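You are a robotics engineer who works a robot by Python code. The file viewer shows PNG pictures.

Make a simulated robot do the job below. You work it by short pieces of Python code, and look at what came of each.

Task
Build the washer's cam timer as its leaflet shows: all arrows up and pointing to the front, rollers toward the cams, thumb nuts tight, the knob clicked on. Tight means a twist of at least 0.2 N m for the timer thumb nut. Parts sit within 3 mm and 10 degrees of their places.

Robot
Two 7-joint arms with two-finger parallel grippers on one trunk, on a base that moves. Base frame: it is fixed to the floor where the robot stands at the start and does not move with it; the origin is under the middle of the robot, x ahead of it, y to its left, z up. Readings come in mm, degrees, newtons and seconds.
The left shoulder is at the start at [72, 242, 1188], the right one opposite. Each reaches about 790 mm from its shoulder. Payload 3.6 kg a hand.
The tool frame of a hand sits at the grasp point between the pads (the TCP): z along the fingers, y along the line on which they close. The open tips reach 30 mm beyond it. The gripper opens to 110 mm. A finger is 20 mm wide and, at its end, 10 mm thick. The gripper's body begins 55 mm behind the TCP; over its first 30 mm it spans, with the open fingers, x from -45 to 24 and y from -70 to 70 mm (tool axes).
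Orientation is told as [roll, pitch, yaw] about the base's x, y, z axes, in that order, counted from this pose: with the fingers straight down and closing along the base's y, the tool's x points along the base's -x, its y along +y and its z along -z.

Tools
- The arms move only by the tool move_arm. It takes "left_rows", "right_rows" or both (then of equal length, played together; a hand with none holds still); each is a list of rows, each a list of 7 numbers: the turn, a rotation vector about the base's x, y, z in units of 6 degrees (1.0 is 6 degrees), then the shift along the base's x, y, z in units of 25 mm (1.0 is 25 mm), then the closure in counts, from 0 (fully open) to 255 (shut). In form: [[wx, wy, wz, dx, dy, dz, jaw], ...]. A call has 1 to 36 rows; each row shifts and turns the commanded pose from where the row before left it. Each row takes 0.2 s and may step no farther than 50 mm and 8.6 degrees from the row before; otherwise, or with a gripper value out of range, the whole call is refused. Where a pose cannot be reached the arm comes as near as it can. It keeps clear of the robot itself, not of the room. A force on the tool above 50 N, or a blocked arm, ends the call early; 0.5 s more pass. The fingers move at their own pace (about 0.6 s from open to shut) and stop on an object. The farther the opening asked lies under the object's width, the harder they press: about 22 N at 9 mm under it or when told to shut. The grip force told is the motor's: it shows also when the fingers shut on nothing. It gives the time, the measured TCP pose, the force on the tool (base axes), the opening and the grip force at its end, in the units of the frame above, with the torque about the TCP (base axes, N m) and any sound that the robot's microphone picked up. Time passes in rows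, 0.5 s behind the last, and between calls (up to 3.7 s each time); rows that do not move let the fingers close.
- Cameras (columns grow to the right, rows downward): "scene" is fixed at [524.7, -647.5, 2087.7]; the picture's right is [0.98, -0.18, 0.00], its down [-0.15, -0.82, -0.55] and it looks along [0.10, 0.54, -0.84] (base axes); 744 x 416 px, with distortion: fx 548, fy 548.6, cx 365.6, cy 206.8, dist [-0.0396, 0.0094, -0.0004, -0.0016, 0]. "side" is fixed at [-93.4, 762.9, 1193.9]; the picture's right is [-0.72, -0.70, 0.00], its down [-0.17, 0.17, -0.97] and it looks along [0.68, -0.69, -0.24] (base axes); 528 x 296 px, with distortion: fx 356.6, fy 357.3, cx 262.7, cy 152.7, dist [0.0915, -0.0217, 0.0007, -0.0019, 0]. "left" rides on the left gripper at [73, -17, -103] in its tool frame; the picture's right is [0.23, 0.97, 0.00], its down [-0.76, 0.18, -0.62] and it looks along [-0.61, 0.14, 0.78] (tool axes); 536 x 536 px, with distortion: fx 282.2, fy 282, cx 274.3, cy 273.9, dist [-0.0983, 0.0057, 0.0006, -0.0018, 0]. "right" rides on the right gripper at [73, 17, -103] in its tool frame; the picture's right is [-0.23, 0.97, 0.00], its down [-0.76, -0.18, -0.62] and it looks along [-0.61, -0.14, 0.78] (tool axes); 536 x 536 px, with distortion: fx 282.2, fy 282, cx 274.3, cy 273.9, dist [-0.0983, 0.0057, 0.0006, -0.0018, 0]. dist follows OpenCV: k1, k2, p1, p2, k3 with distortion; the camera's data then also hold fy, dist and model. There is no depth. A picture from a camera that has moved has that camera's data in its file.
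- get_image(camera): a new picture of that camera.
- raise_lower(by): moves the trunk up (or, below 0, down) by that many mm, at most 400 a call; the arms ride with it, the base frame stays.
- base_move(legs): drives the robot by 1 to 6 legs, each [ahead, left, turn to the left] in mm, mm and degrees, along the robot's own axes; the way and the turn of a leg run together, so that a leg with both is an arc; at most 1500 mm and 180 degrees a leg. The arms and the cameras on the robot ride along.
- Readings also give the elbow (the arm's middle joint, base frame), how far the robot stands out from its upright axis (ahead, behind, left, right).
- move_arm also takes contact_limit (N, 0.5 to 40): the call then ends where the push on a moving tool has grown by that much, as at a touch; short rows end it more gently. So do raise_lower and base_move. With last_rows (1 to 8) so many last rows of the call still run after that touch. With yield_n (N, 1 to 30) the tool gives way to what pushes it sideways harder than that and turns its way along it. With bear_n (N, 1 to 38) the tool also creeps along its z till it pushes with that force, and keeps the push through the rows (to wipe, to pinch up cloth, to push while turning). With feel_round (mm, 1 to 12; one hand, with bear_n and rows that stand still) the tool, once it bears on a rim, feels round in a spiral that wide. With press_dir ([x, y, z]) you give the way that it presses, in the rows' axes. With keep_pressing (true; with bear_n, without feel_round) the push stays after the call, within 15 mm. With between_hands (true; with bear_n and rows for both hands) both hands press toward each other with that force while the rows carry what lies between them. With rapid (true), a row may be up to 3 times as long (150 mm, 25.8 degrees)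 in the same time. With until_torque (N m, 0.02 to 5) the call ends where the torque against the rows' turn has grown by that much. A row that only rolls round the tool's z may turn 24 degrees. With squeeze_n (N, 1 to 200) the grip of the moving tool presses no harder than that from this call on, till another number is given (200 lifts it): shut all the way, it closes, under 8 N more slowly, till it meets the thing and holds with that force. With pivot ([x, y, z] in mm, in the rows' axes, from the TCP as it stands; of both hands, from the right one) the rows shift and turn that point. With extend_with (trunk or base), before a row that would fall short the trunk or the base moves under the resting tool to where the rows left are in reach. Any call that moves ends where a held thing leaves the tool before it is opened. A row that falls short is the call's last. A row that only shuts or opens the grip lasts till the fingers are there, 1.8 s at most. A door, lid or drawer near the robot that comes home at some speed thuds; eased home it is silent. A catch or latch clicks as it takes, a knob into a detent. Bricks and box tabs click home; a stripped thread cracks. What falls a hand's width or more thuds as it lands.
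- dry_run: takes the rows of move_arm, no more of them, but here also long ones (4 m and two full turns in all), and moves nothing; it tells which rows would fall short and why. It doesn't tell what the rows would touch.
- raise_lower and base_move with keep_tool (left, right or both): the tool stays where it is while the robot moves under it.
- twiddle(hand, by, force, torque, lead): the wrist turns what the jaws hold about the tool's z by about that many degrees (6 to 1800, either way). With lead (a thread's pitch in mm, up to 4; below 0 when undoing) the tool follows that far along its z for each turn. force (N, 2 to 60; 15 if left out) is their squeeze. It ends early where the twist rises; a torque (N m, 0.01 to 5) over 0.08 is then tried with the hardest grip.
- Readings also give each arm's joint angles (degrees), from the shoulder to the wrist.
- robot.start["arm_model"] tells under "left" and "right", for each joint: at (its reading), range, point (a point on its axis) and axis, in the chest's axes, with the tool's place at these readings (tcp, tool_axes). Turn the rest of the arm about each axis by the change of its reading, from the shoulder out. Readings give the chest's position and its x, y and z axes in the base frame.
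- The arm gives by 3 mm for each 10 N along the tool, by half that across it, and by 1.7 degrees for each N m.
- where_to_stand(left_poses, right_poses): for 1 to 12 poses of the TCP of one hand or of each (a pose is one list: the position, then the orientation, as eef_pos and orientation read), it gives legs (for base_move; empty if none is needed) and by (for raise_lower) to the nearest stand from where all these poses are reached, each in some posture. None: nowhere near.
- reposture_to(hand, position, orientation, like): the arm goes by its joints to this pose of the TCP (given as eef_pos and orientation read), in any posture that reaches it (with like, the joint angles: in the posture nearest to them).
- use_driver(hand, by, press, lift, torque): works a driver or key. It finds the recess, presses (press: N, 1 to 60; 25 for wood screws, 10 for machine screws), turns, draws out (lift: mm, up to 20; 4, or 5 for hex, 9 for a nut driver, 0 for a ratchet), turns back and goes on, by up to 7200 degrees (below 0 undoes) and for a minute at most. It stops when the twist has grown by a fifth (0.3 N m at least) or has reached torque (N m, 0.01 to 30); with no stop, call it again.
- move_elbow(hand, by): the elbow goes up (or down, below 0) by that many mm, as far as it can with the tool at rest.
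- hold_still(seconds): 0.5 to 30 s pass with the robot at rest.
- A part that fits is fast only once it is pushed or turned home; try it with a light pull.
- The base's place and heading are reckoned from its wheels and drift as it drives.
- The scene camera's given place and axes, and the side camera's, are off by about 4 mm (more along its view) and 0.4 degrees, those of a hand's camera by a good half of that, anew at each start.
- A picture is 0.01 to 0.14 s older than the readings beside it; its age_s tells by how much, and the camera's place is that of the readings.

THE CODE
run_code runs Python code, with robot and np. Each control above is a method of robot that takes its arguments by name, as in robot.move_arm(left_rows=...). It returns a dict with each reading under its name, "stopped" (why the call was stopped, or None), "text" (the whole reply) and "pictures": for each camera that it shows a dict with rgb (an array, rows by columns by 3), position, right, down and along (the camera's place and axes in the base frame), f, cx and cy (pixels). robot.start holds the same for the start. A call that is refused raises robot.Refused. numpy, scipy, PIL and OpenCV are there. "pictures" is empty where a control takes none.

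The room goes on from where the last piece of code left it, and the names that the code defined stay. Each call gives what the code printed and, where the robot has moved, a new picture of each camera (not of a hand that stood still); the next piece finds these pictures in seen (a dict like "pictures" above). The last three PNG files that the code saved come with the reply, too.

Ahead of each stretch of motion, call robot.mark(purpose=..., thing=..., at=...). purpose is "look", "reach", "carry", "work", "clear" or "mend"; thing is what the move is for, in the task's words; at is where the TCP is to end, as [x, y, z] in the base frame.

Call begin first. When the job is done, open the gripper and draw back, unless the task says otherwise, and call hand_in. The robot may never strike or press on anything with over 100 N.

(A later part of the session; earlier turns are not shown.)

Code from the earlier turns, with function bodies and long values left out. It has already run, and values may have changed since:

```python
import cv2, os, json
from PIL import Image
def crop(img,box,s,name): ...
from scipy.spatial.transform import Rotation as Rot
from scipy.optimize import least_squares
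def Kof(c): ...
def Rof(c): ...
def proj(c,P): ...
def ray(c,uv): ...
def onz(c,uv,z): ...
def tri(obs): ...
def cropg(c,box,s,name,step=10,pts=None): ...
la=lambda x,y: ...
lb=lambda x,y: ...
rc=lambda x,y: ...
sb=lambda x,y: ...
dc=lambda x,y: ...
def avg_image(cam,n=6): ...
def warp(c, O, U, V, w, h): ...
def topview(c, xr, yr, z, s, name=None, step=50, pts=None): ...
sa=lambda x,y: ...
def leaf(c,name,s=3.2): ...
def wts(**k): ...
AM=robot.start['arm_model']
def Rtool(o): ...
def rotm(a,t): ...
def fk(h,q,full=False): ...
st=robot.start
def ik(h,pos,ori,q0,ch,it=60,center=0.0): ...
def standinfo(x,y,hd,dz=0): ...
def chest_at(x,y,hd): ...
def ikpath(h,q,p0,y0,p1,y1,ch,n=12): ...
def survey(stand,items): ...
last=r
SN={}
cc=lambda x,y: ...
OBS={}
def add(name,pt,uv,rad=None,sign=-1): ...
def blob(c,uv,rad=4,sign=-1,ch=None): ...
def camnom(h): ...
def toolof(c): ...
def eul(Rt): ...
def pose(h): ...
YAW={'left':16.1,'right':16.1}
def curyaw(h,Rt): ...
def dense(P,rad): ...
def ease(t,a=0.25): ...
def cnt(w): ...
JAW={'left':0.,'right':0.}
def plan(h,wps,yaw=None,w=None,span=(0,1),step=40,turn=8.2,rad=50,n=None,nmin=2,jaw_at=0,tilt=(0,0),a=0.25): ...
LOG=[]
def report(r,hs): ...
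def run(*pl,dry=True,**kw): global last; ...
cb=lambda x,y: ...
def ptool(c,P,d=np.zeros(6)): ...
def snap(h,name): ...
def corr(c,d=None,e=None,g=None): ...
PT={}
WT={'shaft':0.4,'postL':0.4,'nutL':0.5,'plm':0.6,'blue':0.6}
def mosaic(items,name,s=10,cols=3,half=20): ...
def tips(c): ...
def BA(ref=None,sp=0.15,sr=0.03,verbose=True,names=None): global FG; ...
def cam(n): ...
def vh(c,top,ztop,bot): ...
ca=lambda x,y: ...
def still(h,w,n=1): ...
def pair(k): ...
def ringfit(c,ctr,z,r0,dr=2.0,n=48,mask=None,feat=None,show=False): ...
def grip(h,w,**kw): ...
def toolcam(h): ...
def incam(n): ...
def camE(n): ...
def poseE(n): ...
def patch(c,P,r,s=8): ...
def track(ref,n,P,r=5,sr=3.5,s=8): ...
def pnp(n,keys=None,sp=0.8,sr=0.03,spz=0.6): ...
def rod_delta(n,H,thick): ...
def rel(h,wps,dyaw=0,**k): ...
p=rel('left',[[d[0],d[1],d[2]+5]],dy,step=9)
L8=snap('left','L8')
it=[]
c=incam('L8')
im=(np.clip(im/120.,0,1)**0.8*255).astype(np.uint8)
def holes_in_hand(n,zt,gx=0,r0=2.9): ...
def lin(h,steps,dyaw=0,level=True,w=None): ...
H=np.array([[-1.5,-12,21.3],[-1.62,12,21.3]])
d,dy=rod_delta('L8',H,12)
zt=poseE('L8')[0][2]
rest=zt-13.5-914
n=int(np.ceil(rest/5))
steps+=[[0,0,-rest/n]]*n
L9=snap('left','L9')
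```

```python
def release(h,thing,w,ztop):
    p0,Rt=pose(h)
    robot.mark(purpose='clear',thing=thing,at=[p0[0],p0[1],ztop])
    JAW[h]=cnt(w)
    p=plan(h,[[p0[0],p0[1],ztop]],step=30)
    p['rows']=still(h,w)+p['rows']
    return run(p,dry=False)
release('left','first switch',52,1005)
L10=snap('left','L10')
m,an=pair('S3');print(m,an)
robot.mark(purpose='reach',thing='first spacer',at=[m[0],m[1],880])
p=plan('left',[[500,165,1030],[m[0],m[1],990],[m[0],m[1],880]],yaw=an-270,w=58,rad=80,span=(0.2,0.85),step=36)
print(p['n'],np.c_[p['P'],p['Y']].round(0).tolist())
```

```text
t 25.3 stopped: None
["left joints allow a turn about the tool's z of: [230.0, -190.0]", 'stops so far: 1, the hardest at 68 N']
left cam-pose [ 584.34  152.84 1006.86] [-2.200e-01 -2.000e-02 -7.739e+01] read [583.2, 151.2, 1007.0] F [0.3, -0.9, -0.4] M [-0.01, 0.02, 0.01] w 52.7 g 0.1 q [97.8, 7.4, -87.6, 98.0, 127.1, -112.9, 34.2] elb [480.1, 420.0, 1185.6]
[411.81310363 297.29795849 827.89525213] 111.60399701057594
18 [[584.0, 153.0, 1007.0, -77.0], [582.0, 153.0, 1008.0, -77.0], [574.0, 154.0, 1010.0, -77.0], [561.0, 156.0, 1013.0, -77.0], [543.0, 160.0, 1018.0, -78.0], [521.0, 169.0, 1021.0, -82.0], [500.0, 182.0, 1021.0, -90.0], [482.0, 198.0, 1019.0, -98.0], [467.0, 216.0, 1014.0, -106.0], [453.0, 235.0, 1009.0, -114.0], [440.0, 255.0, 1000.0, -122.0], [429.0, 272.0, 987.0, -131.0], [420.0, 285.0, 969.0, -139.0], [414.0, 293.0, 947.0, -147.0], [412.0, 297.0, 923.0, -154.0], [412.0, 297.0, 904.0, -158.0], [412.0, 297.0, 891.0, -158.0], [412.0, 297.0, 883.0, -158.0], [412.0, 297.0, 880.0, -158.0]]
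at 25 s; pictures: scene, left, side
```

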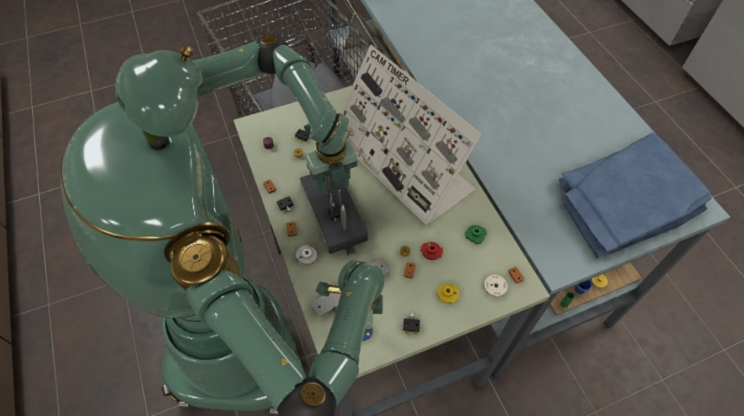

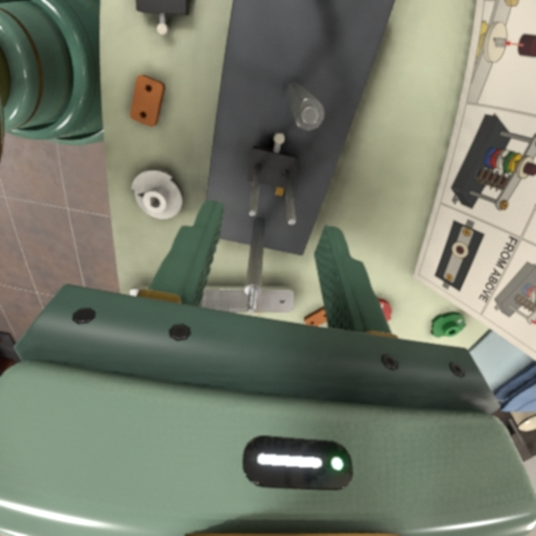

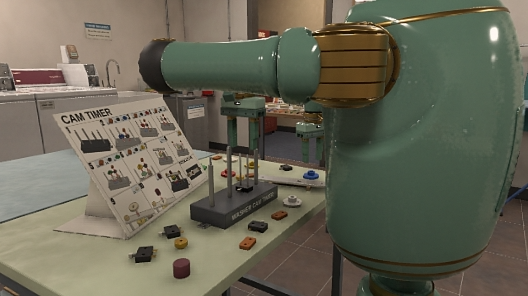

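```python
CMD={}
def resetcmd(h):
    p,Rt=pose(h);CMD[h]=[p,Rt,1]
for h in ('left','right'): resetcmd(h)
def updcmd(h,rows,stopped):
    if stopped: resetcmd(h);return
    p,Rt,k=CMD[h]
    for r_ in rows:
        p=p+np.array(r_[3:6])*25;Rt=Rot.from_rotvec(np.radians(np.array(r_[:3])*6)).as_matrix()@Rt
    pm,Rm=pose(h);e=pm-p;er=Rot.from_matrix(Rm@Rt.T).as_rotvec()
    print('  err vs cmd',e.round(2),np.degrees(er).round(2))
    if np.abs(np.array(rows)[:,:6]).sum()>0.3:
        p=p+e/(k+1);Rt=Rot.from_rotvec(er/(k+1)).as_matrix()@Rt;k=min(k+1,8)
    CMD[h]=[p,Rt,k]
def plan(h,wps,yaw=None,w=None,span=(0,1),step=40,turn=8.2,rad=50,n=None,nmin=2,jaw_at=0,tilt=(0,0),a=0.25,frm='cmd'):
    p0,Rt=CMD[h][:2] if frm=='cmd' else pose(h)
    y0=curyaw(h,Rt);e0=eul(Rt)
    yaw=y0 if yaw is None else yaw
    pts,s=dense([p0]+list(wps),rad)
    def build(n):
        t=np.linspace(0,1,n+1);u=ease(t,a)*s[-1]
        P=np.stack([np.interp(u,s,pts[:,i]) for i in range(3)],1)
        f=ease((t-span[0])/(span[1]-span[0]),0.15);Y=y0+(yaw-y0)*f;g=ease(t)
        tl=e0[:2] if tilt is None else tilt
        Rs=[Rtool([e0[0]*(1-k)+tl[0]*k,e0[1]*(1-k)+tl[1]*k,y]) for k,y in zip(g,Y)]
        rows=[]
        for i in range(n):
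            j=JAW[h] if (w is None or t[i+1]<jaw_at) else cnt(w)
            rows.append([*(np.degrees(Rot.from_matrix(Rs[i+1]@Rs[i].T).as_rotvec())/6),*((P[i+1]-P[i])/25),j])
        return np.array(rows),P,Y
    if n is None:
        for n in range(nmin,37):
            rows,P,Y=build(n)
            if np.linalg.norm(rows[:,3:6],axis=1).max()*25<=step and np.linalg.norm(rows[:,:3],axis=1).max()*6<=turn:break
    rows,P,Y=build(n)
    return dict(h=h,rows=rows.tolist(),P=P,Y=Y,n=n)
def run(*pl,dry=True,**kw):
    global last
    a={p['h']+'_rows':p['rows'] for p in pl}
    if dry:
        t=robot.dry_run(**a)['text']
        if 'every row is in reach' not in t: raise RuntimeError('DRY: '+t)
    last=robot.move_arm(**a,**kw)
    for p in pl:
        JAW[p['h']]=p['rows'][-1][6]
        if last['stopped'] is None and 'Y' in p: YAW[p['h']]=p['Y'][-1]
    report(last,[p['h'] for p in pl])
    for p in pl: updcmd(p['h'],p['rows'],last['stopped'] is not None or any(k in kw for k in('bear_n','yield_n')))
    return last
def report(r,hs):
    print('t',r['time'],'stopped:',r['stopped'])
    extra=[l for l in r['text'].split('\n') if not any(l.startswith(k) for k in('time','left_','right_','trunk travel','robot x','stands out','chest','stops so far','stopped in'))]
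    if extra: print(' ',extra)
    for h in hs:
        p,Rt=pose(h);YAW[h]=curyaw(h,Rt);LOG.append((h,p,eul(Rt),np.array(r[h+'_eef_pos']),np.array(r[h+'_orientation'])))
        print(' ',h,p.round(2),eul(Rt).round(2),'F',r[h+'_ft_force'],'M',r[h+'_moment'],'w',r[h+'_width'],'g',r[h+'_grasp_force'],'q',np.round(r[h+'_joint angles']),'elb',np.round(r[h+'_elbow']), r.get(h+'_mean force',''))
def release(h,thing,w,ztop):
    p0=CMD[h][0]
    robot.mark(purpose='clear',thing=thing,at=[p0[0],p0[1],ztop])
    JAW[h]=cnt(w)
    p=plan(h,[[p0[0],p0[1],ztop]],step=30,tilt=None)
    p['rows']=still(h,w)+p['rows']
    return run(p,dry=False)
np.set_printoptions(suppress=True,linewidth=200)
def holeobs(n,k,r0=2.85):
    c=cam(n);P=PT[k];g=onz(c,blob(c,proj(c,P)[0],int(np.clip(1.5*3*282/np.linalg.norm(P-c['position']),4,10))),P[2])
    s,e,E=ringfit(c,g,P[2],r0,1.3);OBS[(n,k)]=proj(c,[s[0],s[1],P[2]])[0];return s
for n,ks in (('L2',['W3a','W3b','W4a','W4b']),('L3',['W4a','W4b']),('L4',['S3a','S3b']),('R2',['S1a','S1b']),('L7',['S2a','S2b']),('L8',['S2a','S2b']),('L9',['S2a','S2b']),('L10',['S2a','S2b'])):
    for k in ks: holeobs(n,k)
OBS[('L10','shaft')]=track('L7','L10','shaft',6.5)[0];WT[('L10','shaft')]=1
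for k in ('rodF','rodB'): add('L10',k,proj(cam('L10'),PT[k])[0],5,1)
add('L10','plb',proj(cam('L10'),PT['plb'])[0],4)
cropg(L10,(220,70,340,240),7,'a.png',pts=[OBS[('L10',k)] for k in('rodF','rodB','shaft')])
cropg(L9,(340,180,470,300),8,'b.png')
m,an=pair('S3')
robot.mark(purpose='reach',thing='first spacer',at=[m[0],m[1],875])
p=plan('left',[[500,165,1030],[m[0],m[1],990],[m[0],m[1],875]],yaw=an-270,w=58,rad=80,span=(0.2,0.85),step=36)
run(p);L11=snap('left','L11')
```

```text
far L10 rodF [249.70471745 214.6769624 ] [251.85510897 212.74880675]
far L10 rodB [289.02856971 223.44273185] [291.39186526 221.0849392 ]
t 28.1 stopped: None
  ['left hand out of reach, approached as far as the arm can: row 13 (row 13: joint 4 at its end (1 is at the shoulder); short by 26.0 mm and 8.0 degrees)', "left joints allow a turn about the tool's z of: [180.0, -200.0]"]
  left [418.94 283.65 966.33] [  -0.17    0.02 -138.88] F [0.2, 0.4, 0.4] M [0.0, 0.0, 0.0] w 57.5 g 0.1 q [  79.   40.  -79.  144.  124. -126.  -10.] elb [ 365.  562. 1107.] 
  err vs cmd [  7.13 -13.65  91.33] [ 0.15  0.07 19.51]
at 28 s; pictures: scene, left, side, a.png, b.png
```

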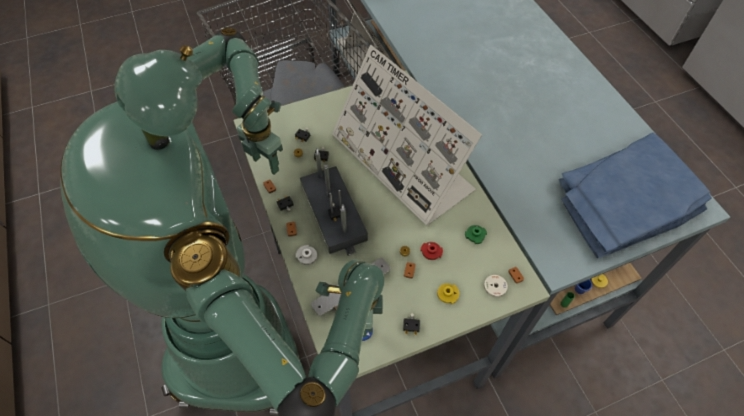

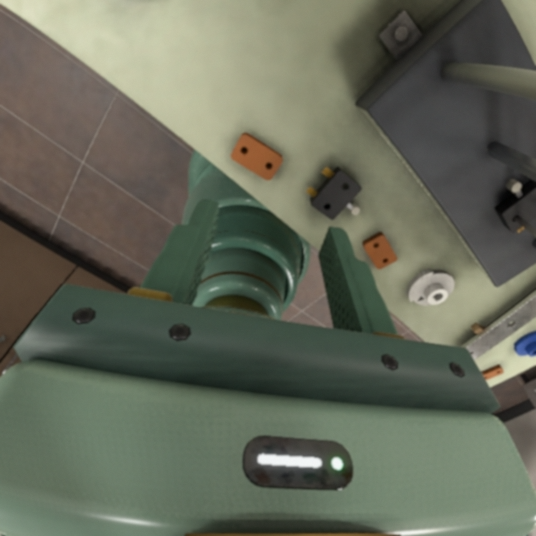

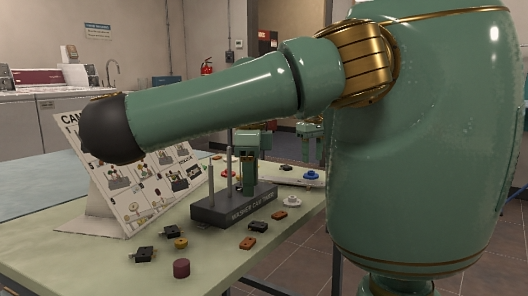

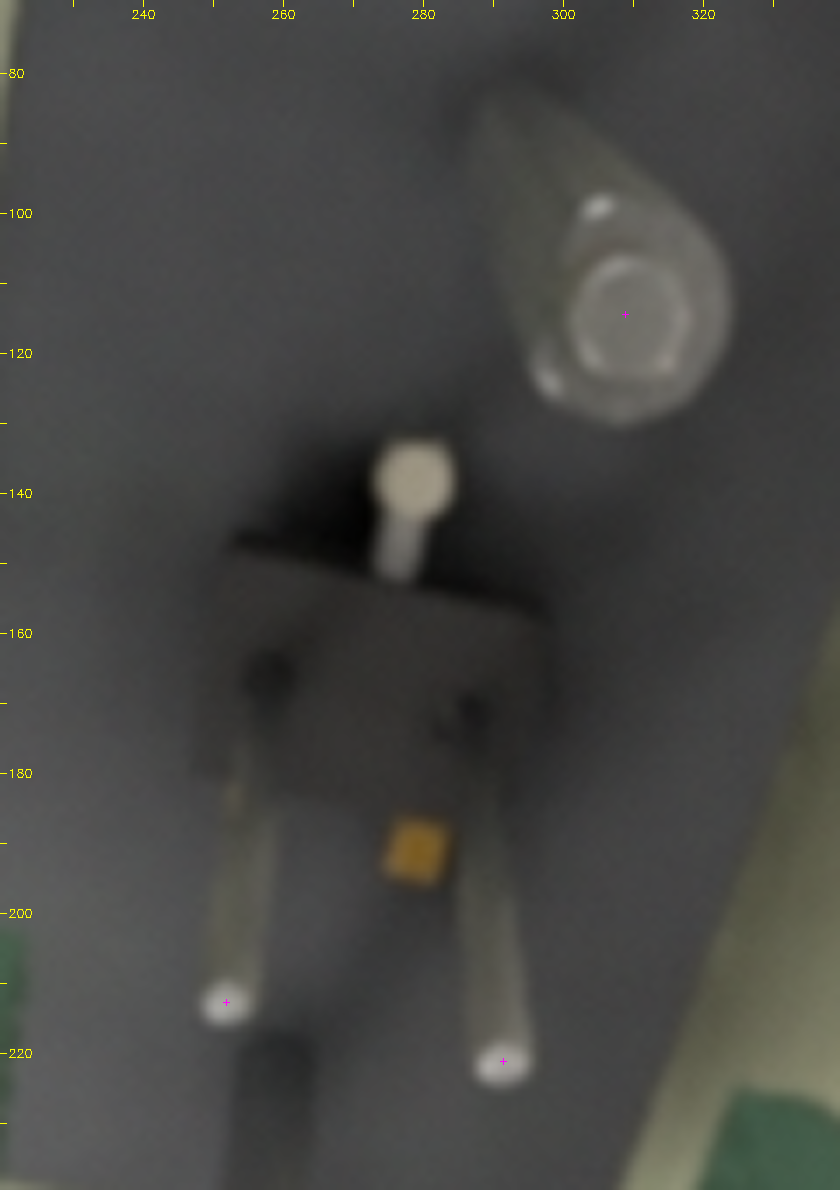

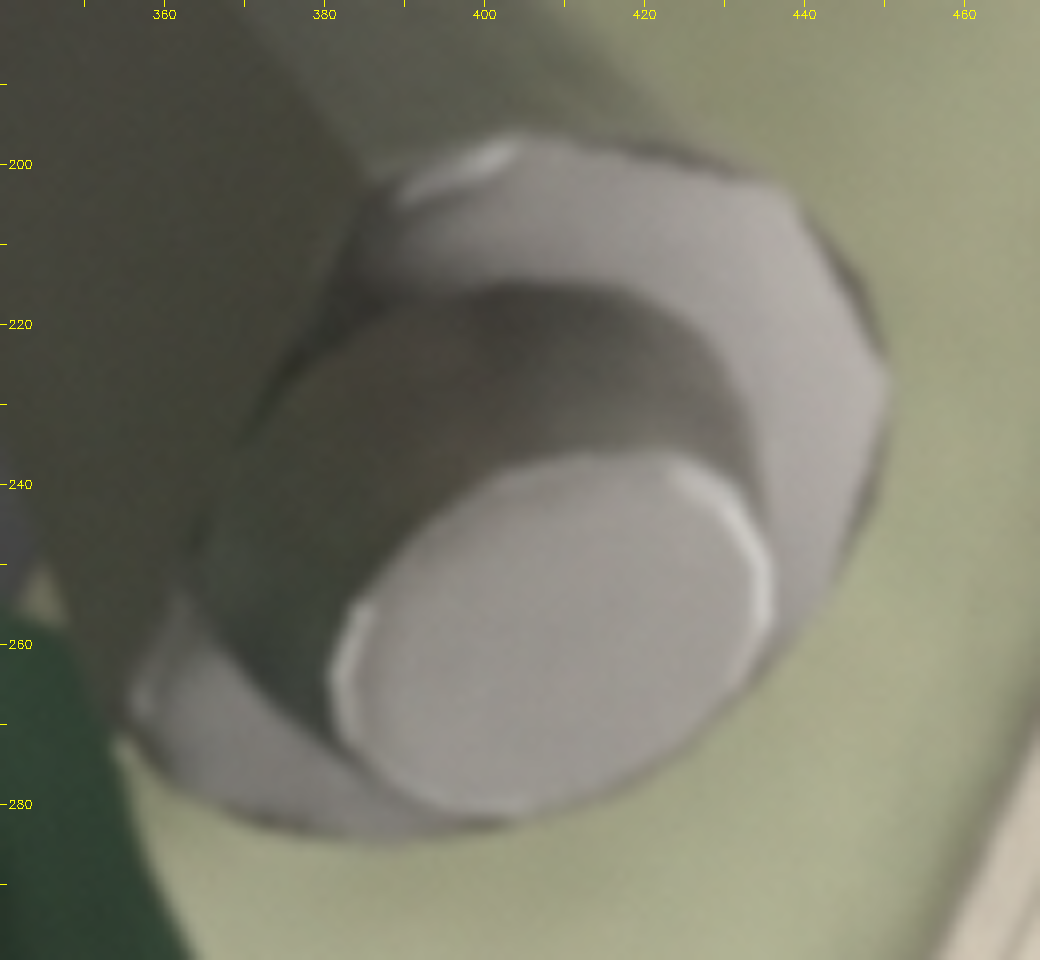

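```python
for h in ('left','right'):
    out=[]
    for j4 in (2,10,20,30,40,60,90,120,130,135,140,144):
        q=np.array(st[h+'_joint angles']);q[3]=j4;_,_,pts,_=fk(h,q,True);out.append((j4,int(np.linalg.norm(pts[5]-pts[1]))))
    print(h,out)
def shoulder(h): return np.array(last['chest position'])+np.array(last['chest axes']).T@np.array(AM[h]['point'][1])
def wdist(p):
    d=np.linalg.norm(p['P']+[0,0,190]-shoulder(p['h']),axis=1);return int(d.min()),int(d.max())
print(shoulder('left'),shoulder('right'),wdist(p))
resetcmd('left');YAW['left']=-139
for k in ('S3a','S3b','S2a','S2b'): holeobs('L11',k)
s,e,E=ringfit(cam('L9'),onz(cam('L9'),(408.5,258.5),993),993,3,1.0);print(s,e)
OBS[('L9','shaft')]=proj(cam('L9'),[s[0],s[1],993])[0];WT[('L9','shaft')]=0.3
BA(sp=0.7,sr=0.03)
```

```text
left [(2, 600), (10, 602), (20, 600), (30, 594), (40, 583), (60, 548), (90, 465), (120, 351), (130, 307), (135, 284), (140, 261), (144, 242)]
right [(2, 601), (10, 602), (20, 601), (30, 594), (40, 583), (60, 548), (90, 465), (120, 351), (130, 307), (135, 284), (140, 261), (144, 242)]
[ 180.1785   321.01084 1187.12411] [ 314.37034 -143.39154 1186.88241] (241, 437)
[571.66697881 210.46659838   2.84145669] 0.07523044791343514
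left [ 0.85  1.2  -1.33 -0.05  0.06 -0.1 ] +- [0.33 0.21 0.52 0.05 0.06 0.06]
right [ 0.38 -0.05  1.95 -0.07 -0.03  0.23] +- [0.35 0.24 0.55 0.07 0.07 0.06]
drift [[-1.35  2.81  0.42 -0.04 -0.03  0.26]] finger [ 9.38  0.98 29.99] 0.24
L0 E [-0.29 -0.09  0.51 -0.   -0.   -0.01] rms 0.09 []
L1 E [-0.24  0.18  0.17 -0.    0.01  0.01] rms 0.16 [('shaft', [0.6, 0.4])]
L10 E [-0.53 -1.34  0.34  0.01 -0.   -0.02] rms 0.11 []
L11 E [-0.24 -0.16  0.23 -0.    0.   -0.  ] rms 0.05 []
L2 E [ 0.12 -0.06 -0.87  0.   -0.    0.  ] rms 0.12 []
L3 E [-0.19 -0.25 -0.51 -0.    0.   -0.  ] rms 0.09 []
L4 E [ 1.43 -0.43 -0.11 -0.   -0.    0.01] rms 0.08 []
L5 E [-0.    0.39  0.03  0.   -0.    0.  ] rms 0.03 []
L7 E [-1.27 -0.67  0.2  -0.01 -0.    0.  ] rms 0.25 [('postR', [-0.9, -0.2])]
L8 E [ 0.79 -0.15 -0.5  -0.01 -0.01  0.01] rms 0.09 []
L9 E [-0.36  0.51  0.59 -0.01  0.01  0.  ] rms 0.06 []
R0 E [ 0.28  0.1  -0.08 -0.   -0.    0.  ] rms 0.12 []
R1 E [ 0.19  1.5   0.77  0.01  0.01 -0.02] rms 0.29 [('postR', [0.1, 1.7])]
R2 E [ 0.48  0.57 -0.93 -0.   -0.01  0.01] rms 0.08 []
rodF [572.7, 147.46, 959.56]; rodB [596.19, 152.57, 959.56]; W4a [582.23, 376.47, 831.8]; W4b [559.38, 384.03, 831.78]; W5a [534.49, 461.41, 831.79]; W5b [515.3, 475.9, 831.79]; W3a [448.0, 373.25, 831.82]; W3b [433.43, 392.37, 831.81]; S3a [416.34, 286.21, 827.7]; S3b [407.49, 308.52, 827.7]; W1a [438.6, 226.5, 831.79]; W1b [461.31, 234.19, 831.8]; nutL [504.86, 399.23, 833.51]; S1a [515.83, -212.91, 827.67]; S1b [539.73, -211.11, 827.66]; W2a [705.78, -174.47, 831.79]; W2b [728.87, -181.11, 831.79]; S4a [740.55, -42.19, 827.66]; S4b [750.13, -20.19, 827.66]; plm [568.19, -65.13, 837.36]; plb [675.77, -13.03, 837.51]; blue [599.64, -168.7, 836.43]; shaft [571.37, 210.9, 993.38]; postL [556.64, 278.9, 979.53]; S2a [459.28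, 133.62, 827.68]; S2b [458.73, 157.62, 827.67]; pla [504.99, -95.9, 836.91]; tcR [502.86, -285.41, 815.96]; tcL [318.63, 577.53, 816.32]; postR [597.04, 90.22, 978.24]
at 28 s; pictures: none, as the robot has not moved
```

```python
m,an=pair('S3');print(m,an)
robot.mark(purpose='reach',thing='first spacer',at=[m[0],m[1],852])
p=plan('left',[[424,288,920],[m[0],m[1],885],[m[0],m[1],868]],yaw=an-270,rad=30,span=(0,0.8),step=24);print(wdist(p),p['n'])
run(p)
def down(h,xy,z,yaw=None,lim=4):
    p0=CMD[h][0]
    p=plan(h,[[xy[0],xy[1],p0[2]-min(6,(p0[2]-z)/2)],[xy[0],xy[1],z]],yaw=yaw,step=5.2,rad=5,span=(0,0.6),a=0.15)
    return run(p,dry=False,contact_limit=lim)
L12=snap('left','L12')
for k in ('S3a','S3b'): holeobs('L12',k)
pnp('L12')
cropg(L12,(170,140,370,320),5,'a.png')
```

```text
[411.91718669 297.3686017  827.69841573] 111.62775584420434
(243, 266) 6
t 29.8 stopped: None
  ["left joints allow a turn about the tool's z of: [130.0, -210.0]"]
  left [411.26 298.07 866.04] [  -0.19   -0.31 -158.25] F [0.0, -0.3, -1.1] M [0.02, -0.02, 0.01] w 57.5 g 0.1 q [  54.   44.  -76.  139.  100. -125.  -42.] elb [ 297.  559. 1022.] 
  err vs cmd [-0.65  0.7  -1.96] [0.06 0.36 0.12]
L12 E [ 0.46 -0.94  0.09 -0.   -0.   -0.  ] {'S3a': [0.0, 0.1], 'S3b': [0.0, -0.1]}
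at 30 s; pictures: scene, left, side, a.png
```

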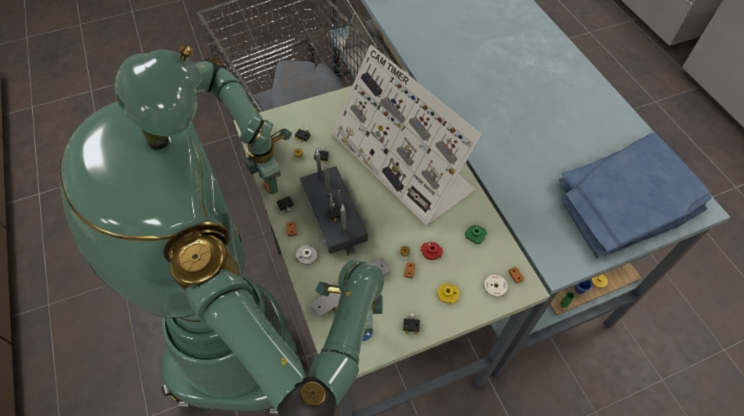

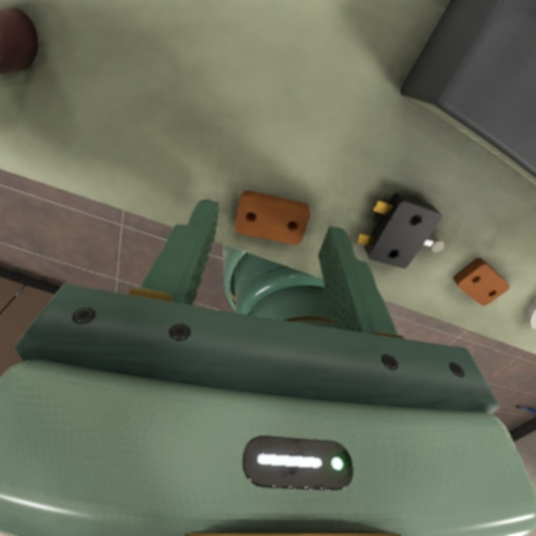

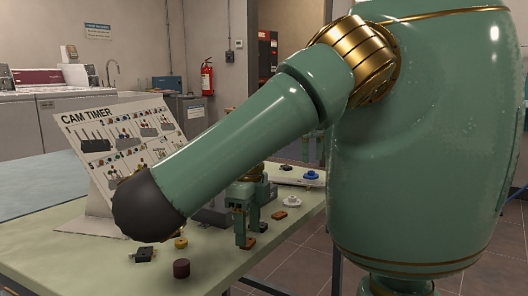

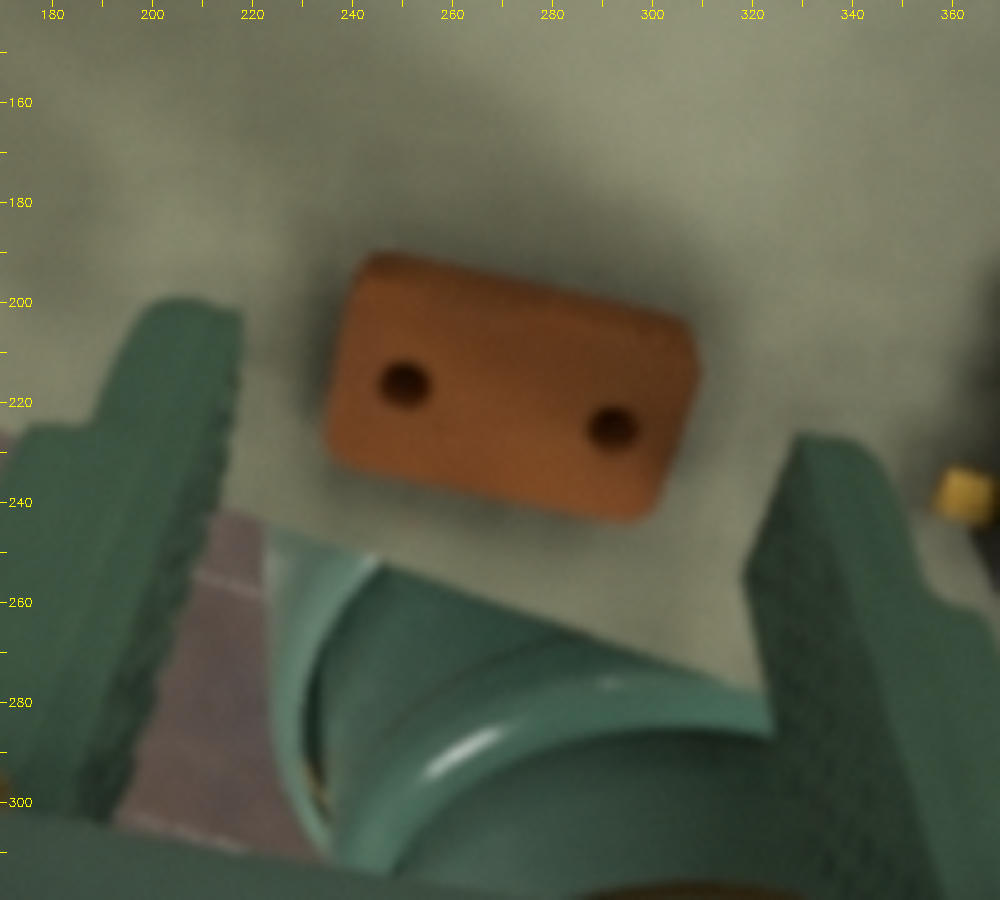

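```python
def final_down(h,d,dyaw=0,lim=4):
    d=np.array(d,float);L_=-d[2]
    n=max(1,int(np.ceil((L_-3)/5)));steps=[[d[0]/min(n,2) if i<2 else 0,d[1]/min(n,2) if i<2 else 0,-(L_-3)/n] for i in range(n)]+[[0,0,-2],[0,0,-1]]
    return run(lin(h,steps,dyaw,level=False),dry=False,contact_limit=lim)
pt,_=poseE('L12')
final_down('left',[m[0]-pt[0],m[1]-pt[1],852-pt[2]])
z=pose('left')[0][2]
if last['stopped'] is None and 850<z<854:
    grip('left',28)
L13=snap('left','L13');cropg(L13,(170,140,370,320),5,'a.png')
H=holes_in_hand('L13',pose('left')[0][2]-827.7);print(H.round(2),np.linalg.norm(H[0]-H[1]))
```

```text
t 31.1 stopped: None
  ["left joints allow a turn about the tool's z of: [140.0, -220.0]"]
  left [412.14 297.21 853.22] [  -0.2    -0.3  -158.16] F [-0.4, 0.2, 0.4] M [0.03, -0.02, -0.02] w 57.5 g 0.1 q [  51.   44.  -76.  137.   96. -124.  -45.] elb [ 293.  556. 1013.] 
  err vs cmd [ 0.36 -0.74  0.33] [0.05 0.17 0.15]
t 31.6 stopped: None
  ["left joints allow a turn about the tool's z of: [140.0, -220.0]"]
  left [411.62 297.39 852.84] [  -0.19   -0.31 -158.17] F [-0.3, 0.3, -1.1] M [-0.01, 0.0, 0.01] w 39.5 g 21.6 q [  51.   44.  -76.  137.   96. -124.  -45.] elb [ 294.  557. 1012.] [-0.11, 0.38, 0.13]
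  err vs cmd [-0.28 -0.32 -0.16] [0.02 0.12 0.09]
[[ -1.46 -11.89  25.14]
 [ -1.53  12.06  25.14]] 23.948961874601267
at 32 s; pictures: scene, left, side, a.png
```

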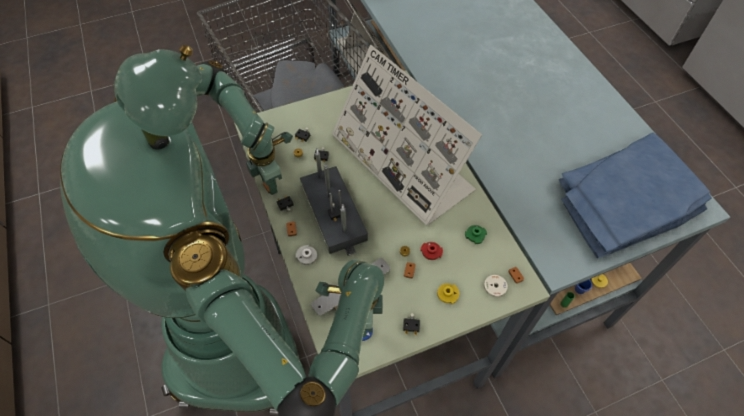

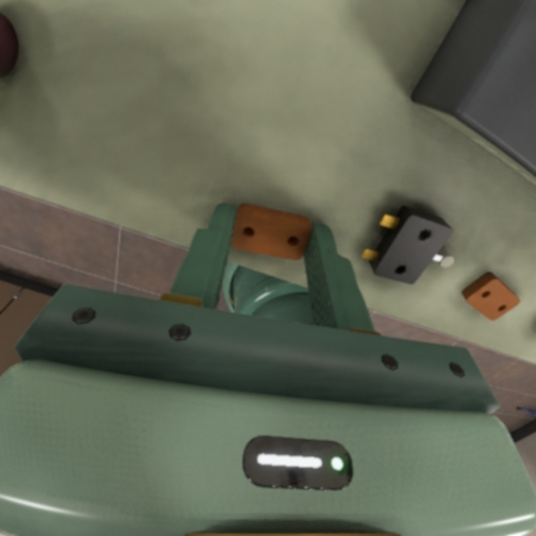

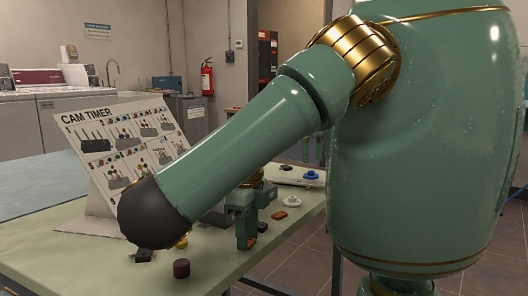

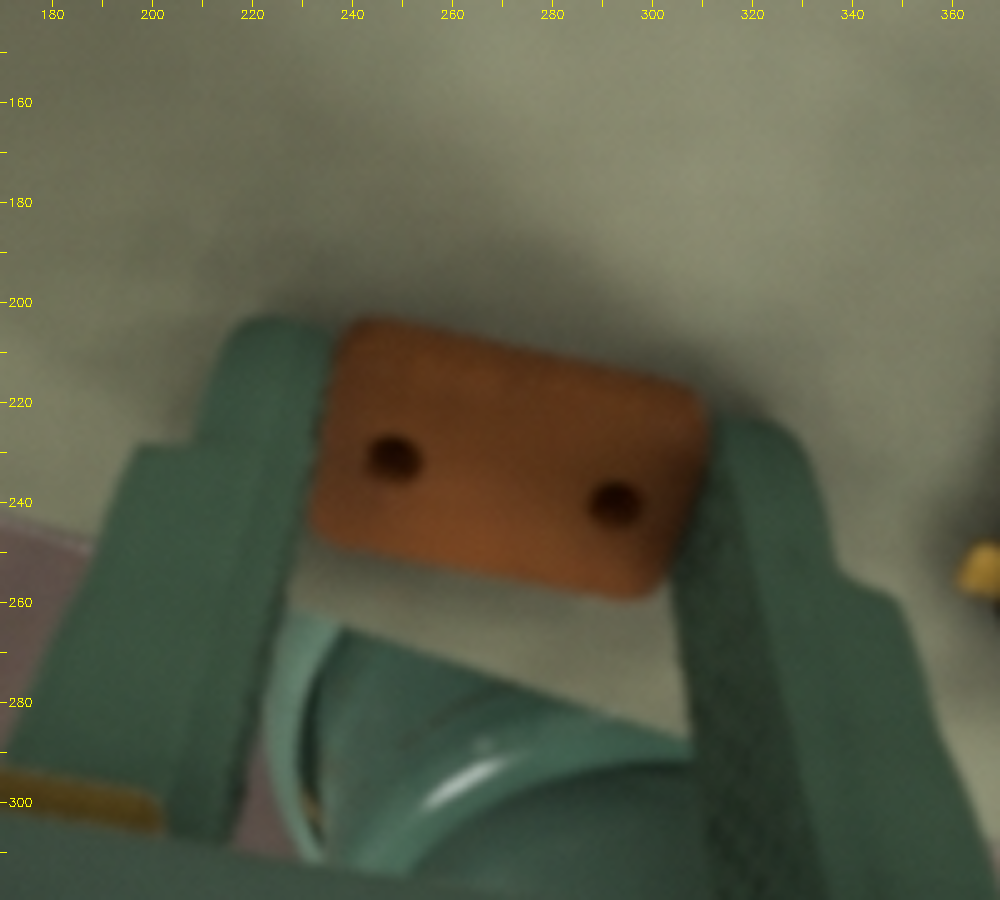

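```python
for k in ('W1a','W1b','S2a','S2b'): holeobs('L13',k)
pnp('L13');ZT=poseE('L13')[0][2]-827.7;H=holes_in_hand('L13',ZT);print(H.round(2))
def rodpose(H,thick,gap,base=-78):
    v=PT['rodB']-PT['rodF'];an=np.degrees(np.arctan2(v[1],v[0]))-90
    hv=H[1]-H[0];an+=np.degrees(np.arctan2(hv[0],hv[1]))*-1*-1*0
    an+=180*np.round((base-an)/180)
    Rt=Rtool([0,0,an]);return (PT['rodF']+PT['rodB'])/2-Rt@(H.mean(0)+[0,0,thick])+[0,0,gap],an
T,an=rodpose(H,8,7);print(T,an)
robot.mark(purpose='carry',thing='first spacer',at=[T[0],T[1],914])
p=plan('left',[[416,295,885],[490,200,1020],[T[0],T[1],1022],T],yaw=an,rad=70,span=(0.15,0.85),step=36)
print(p['n'],wdist(p),np.c_[p['P'],p['Y']].round(0).tolist())
run(p)
L14=snap('left','L14');cropg(L14,(170,60,400,320),4,'a.png')
def locate(n,ref='L8',keys=(('shaft',6.5),('S2a',6),('S2b',6))):
    for k,r_ in keys:
        uv,dd,pk=track(ref,n,k,r_);print(k,dd.round(2),round(pk,2),end='; ')
        if pk>0.8: OBS[(n,k)]=uv
        if k=='shaft':WT[(n,k)]=1
    pnp(n)
locate('L14');H2=holes_in_hand('L14',ZT,H[0,0]);print(H2.round(2));d,dy=rod_delta('L14',H2,8)
```

```text
L13 E [ 1.29  0.37 -0.52  0.    0.    0.  ] {'W1a': [0.1, -0.0], 'W1b': [-0.1, -0.0], 'S2a': [0.1, 0.1], 'S2b': [-0.1, -0.1]}
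[[ -1.15 -11.91  24.62]
 [ -1.24  11.95  24.62]]
[584.17405906 151.17951053 999.18592253] -77.71650037078781
17 (266, 437) [[412.0, 298.0, 853.0, -158.0], [412.0, 297.0, 856.0, -158.0], [413.0, 297.0, 865.0, -158.0], [417.0, 293.0, 879.0, -158.0], [424.0, 284.0, 896.0, -154.0], [434.0, 272.0, 916.0, -146.0], [444.0, 259.0, 935.0, -138.0], [454.0, 246.0, 954.0, -130.0], [464.0, 233.0, 973.0, -122.0], [477.0, 219.0, 990.0, -114.0], [492.0, 205.0, 1005.0, -106.0], [510.0, 192.0, 1016.0, -98.0], [531.0, 179.0, 1021.0, -90.0], [553.0, 167.0, 1021.0, -82.0], [572.0, 158.0, 1018.0, -78.0], [583.0, 152.0, 1011.0, -78.0], [584.0, 151.0, 1002.0, -78.0], [584.0, 151.0, 999.0, -78.0]]
t 35.5 stopped: None
  ["left joints allow a turn about the tool's z of: [230.0, -190.0]"]
  left [584.48 149.66 999.41] [  0.14   0.27 -78.14] F [-0.6, 0.9, -0.2] M [-0.01, 0.0, 0.03] w 39.6 g 22.0 q [  95.    7.  -87.   98.  125. -115.   34.] elb [ 479.  414. 1174.] 
  err vs cmd [ 0.3  -1.52  0.22] [ 0.29 -0.08 -0.42]
shaft [-0.92 -0.2 ] 0.99; S2a [-0.81 -0.02] 1.0; S2b [-0.75  0.12] 1.0; L14 E [ 0.88  0.19  0.27 -0.01  0.    0.01] {'shaft': [0.1, -0.1], 'S2a': [0.0, 0.0], 'S2b': [-0.1, 0.2]}
[[ -1.2  -12.03  24.62]
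 [ -1.34  11.95  24.62]]
delta [-1.18  1.26 -7.48] dyaw 0.73 hole sep 23.98 true TCP [585.36 149.85 999.67]
at 35 s; pictures: scene, left, side, a.png
```

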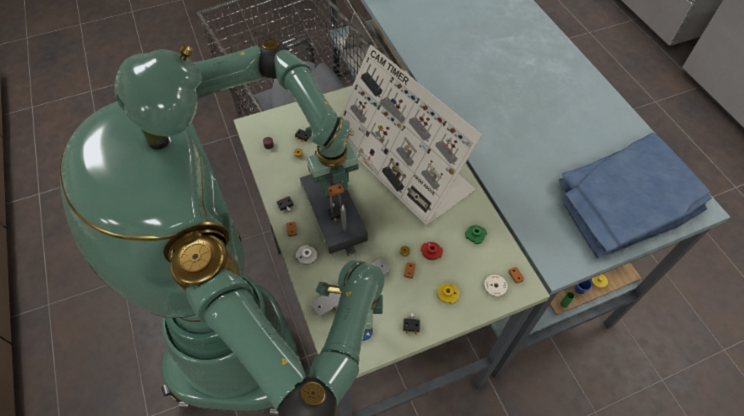

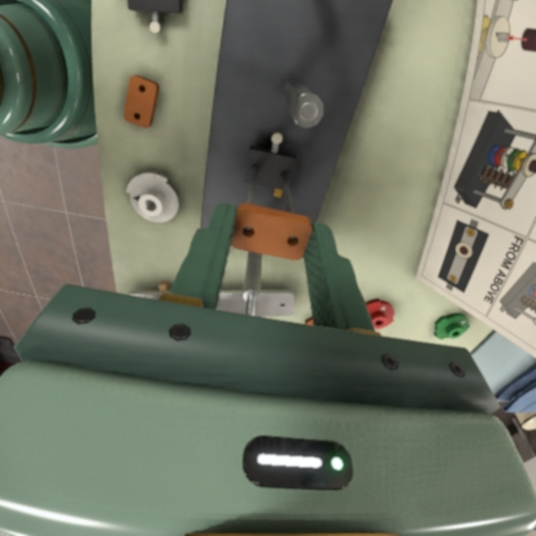

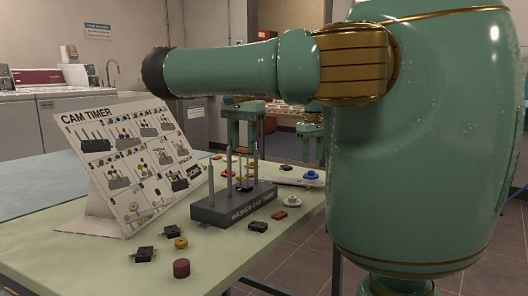

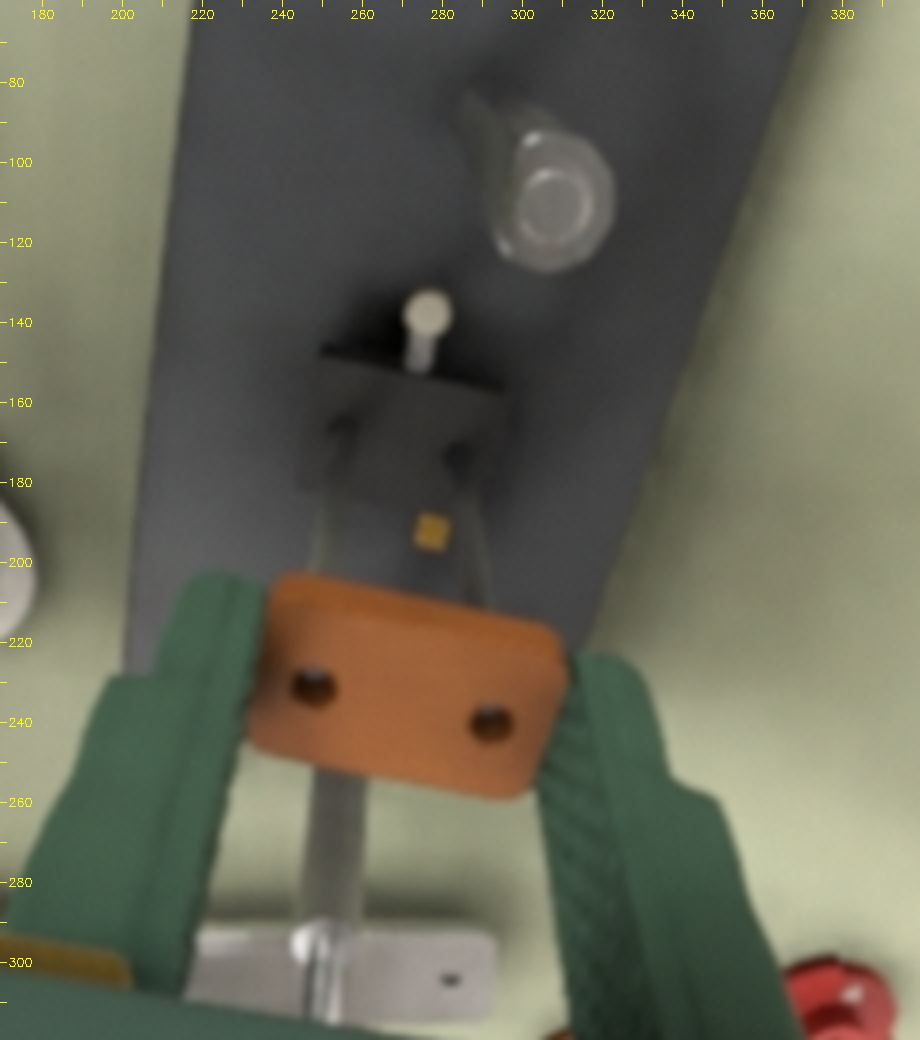

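```python
def insert(h,n,d,dy,zend,lim=7,level=False):
    zt=poseE(n)[0][2]
    steps=[[d[0],d[1],-1.5],[0,0,-2],[0,0,-3],[0,0,-3],[0,0,-4]]
    rest=zt-13.5-zend-4;k=int(np.ceil(rest/5));steps+=[[0,0,-rest/k]]*k+[[0,0,-2.5],[0,0,-1.5]]
    return run(lin(h,steps,dy,level=level),contact_limit=lim)
insert('left','L14',d,dy,914)
L15=snap('left','L15');cropg(L15,(170,140,370,320),4,'a.png')
```

```text
t 40.0 stopped: None
  ["left joints allow a turn about the tool's z of: [220.0, -150.0]"]
  left [584.56 150.57 912.21] [  0.07   0.17 -77.06] F [-1.3, -0.6, -0.4] M [-0.04, 0.0, -0.01] w 39.6 g 22.0 q [  84.    7.  -89.   96.  111. -110.   31.] elb [ 467.  415. 1108.] 
  err vs cmd [ 1.49 -1.49 -1.36] [ 0.11 -0.01  0.03]
at 40 s; pictures: scene, left, side, a.png
```

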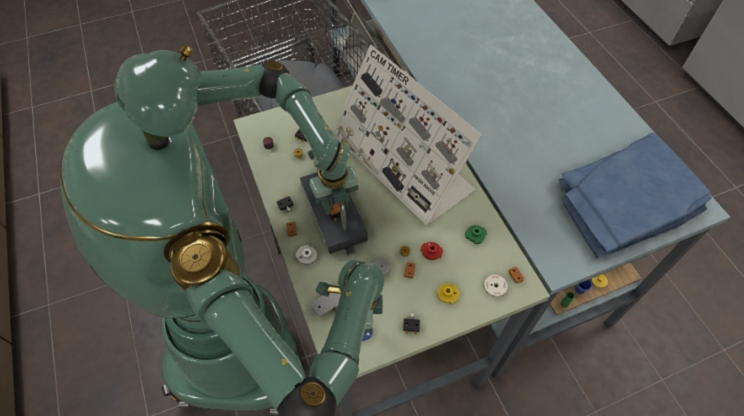

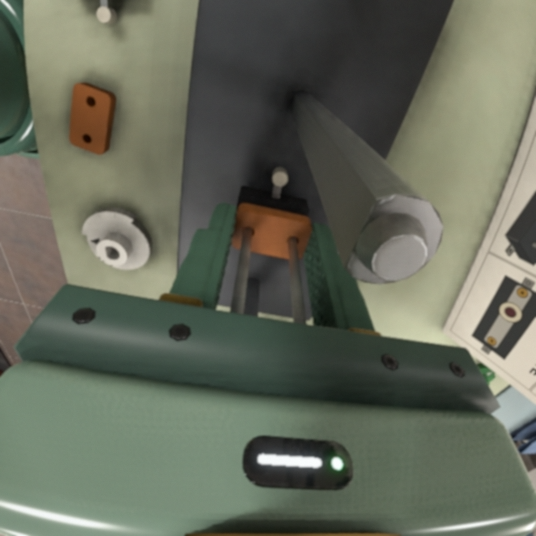

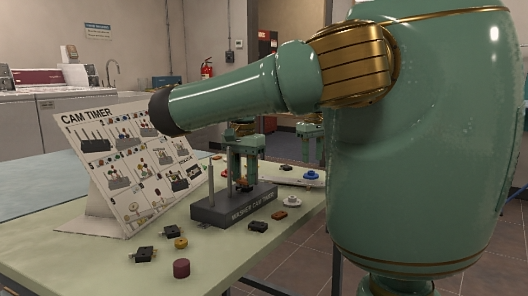

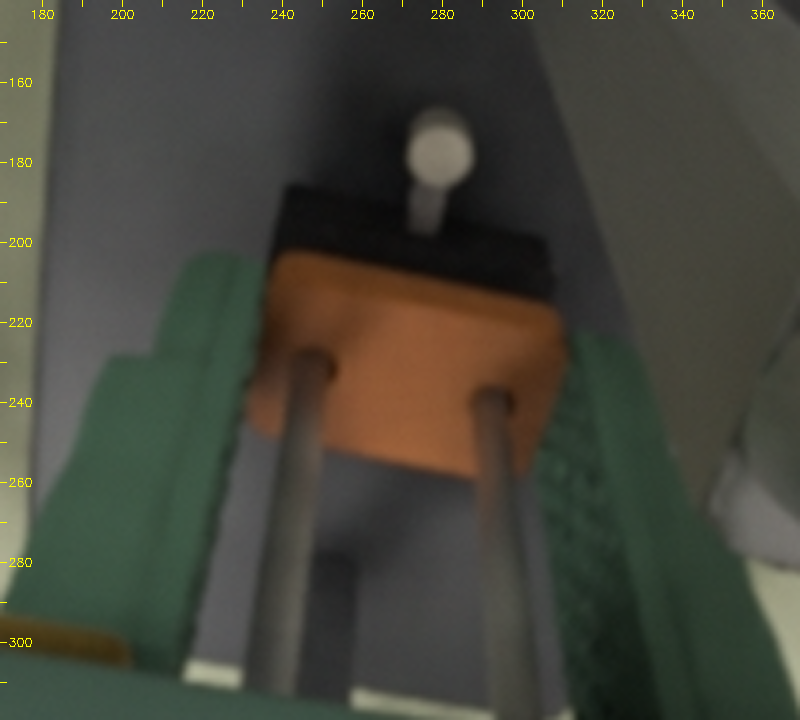

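```python
release('left','first spacer',52,1030)
L16=snap('left','L16')
m,an=pair('W5');print(m,an)
robot.mark(purpose='reach',thing='switch',at=[m[0],m[1],870])
p=plan('left',[[565,200,1050],[m[0],m[1],1030],[m[0],m[1],870]],yaw=an-270,w=58,rad=110,span=(0.1,0.8),step=42)
print(p['n'],wdist(p),np.c_[p['P'],p['Y']].round(0).tolist())
run(p);L17=snap('left','L17')
R3=snap('right','R3')
cropg(L16,(220,70,340,240),5,'a.png')
topview(cam('R3'),(565,635),(-205,-135),840,12,'b.png',step=10)
```

```text
t 42.0 stopped: None
  ["left joints allow a turn about the tool's z of: [240.0, -180.0]"]
  left [ 584.01  153.12 1029.69] [  0.28  -0.   -77.14] F [0.9, -0.7, 1.2] M [-0.01, 0.0, 0.01] w 52.4 g 0.1 q [  99.    8.  -85.   98.  130. -116.   36.] elb [ 478.  423. 1196.] 
  err vs cmd [ 0.64  1.35 -0.31] [-0.03 -0.25 -0.05]
[524.89863756 468.65387863 831.7907178 ] 142.93526908020362
15 (364, 437) [[583.0, 152.0, 1030.0, -77.0], [582.0, 157.0, 1032.0, -77.0], [576.0, 171.0, 1037.0, -78.0], [569.0, 195.0, 1043.0, -81.0], [562.0, 231.0, 1045.0, -87.0], [555.0, 270.0, 1044.0, -92.0], [549.0, 310.0, 1042.0, -98.0], [543.0, 349.0, 1039.0, -103.0], [537.0, 388.0, 1034.0, -109.0], [532.0, 424.0, 1019.0, -115.0], [527.0, 452.0, 991.0, -120.0], [525.0, 465.0, 954.0, -125.0], [525.0, 469.0, 918.0, -127.0], [525.0, 469.0, 891.0, -127.0], [525.0, 469.0, 875.0, -127.0], [525.0, 469.0, 870.0, -127.0]]
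t 45.6 stopped: None
  ["left joints allow a turn about the tool's z of: [120.0, -230.0]"]
  left [526.18 468.91 870.3 ] [   0.12   -0.05 -127.03] F [-0.8, 0.1, -0.5] M [-0.01, -0.01, -0.01] w 57.4 g 0.1 q [  52.   53.  -54.  109.  103. -116.  -58.] elb [ 263.  592. 1051.] 
  err vs cmd [1.29 0.26 0.3 ] [-0.11 -0.07  0.03]
at 46 s; pictures: scene, left, side, a.png, b.png
```

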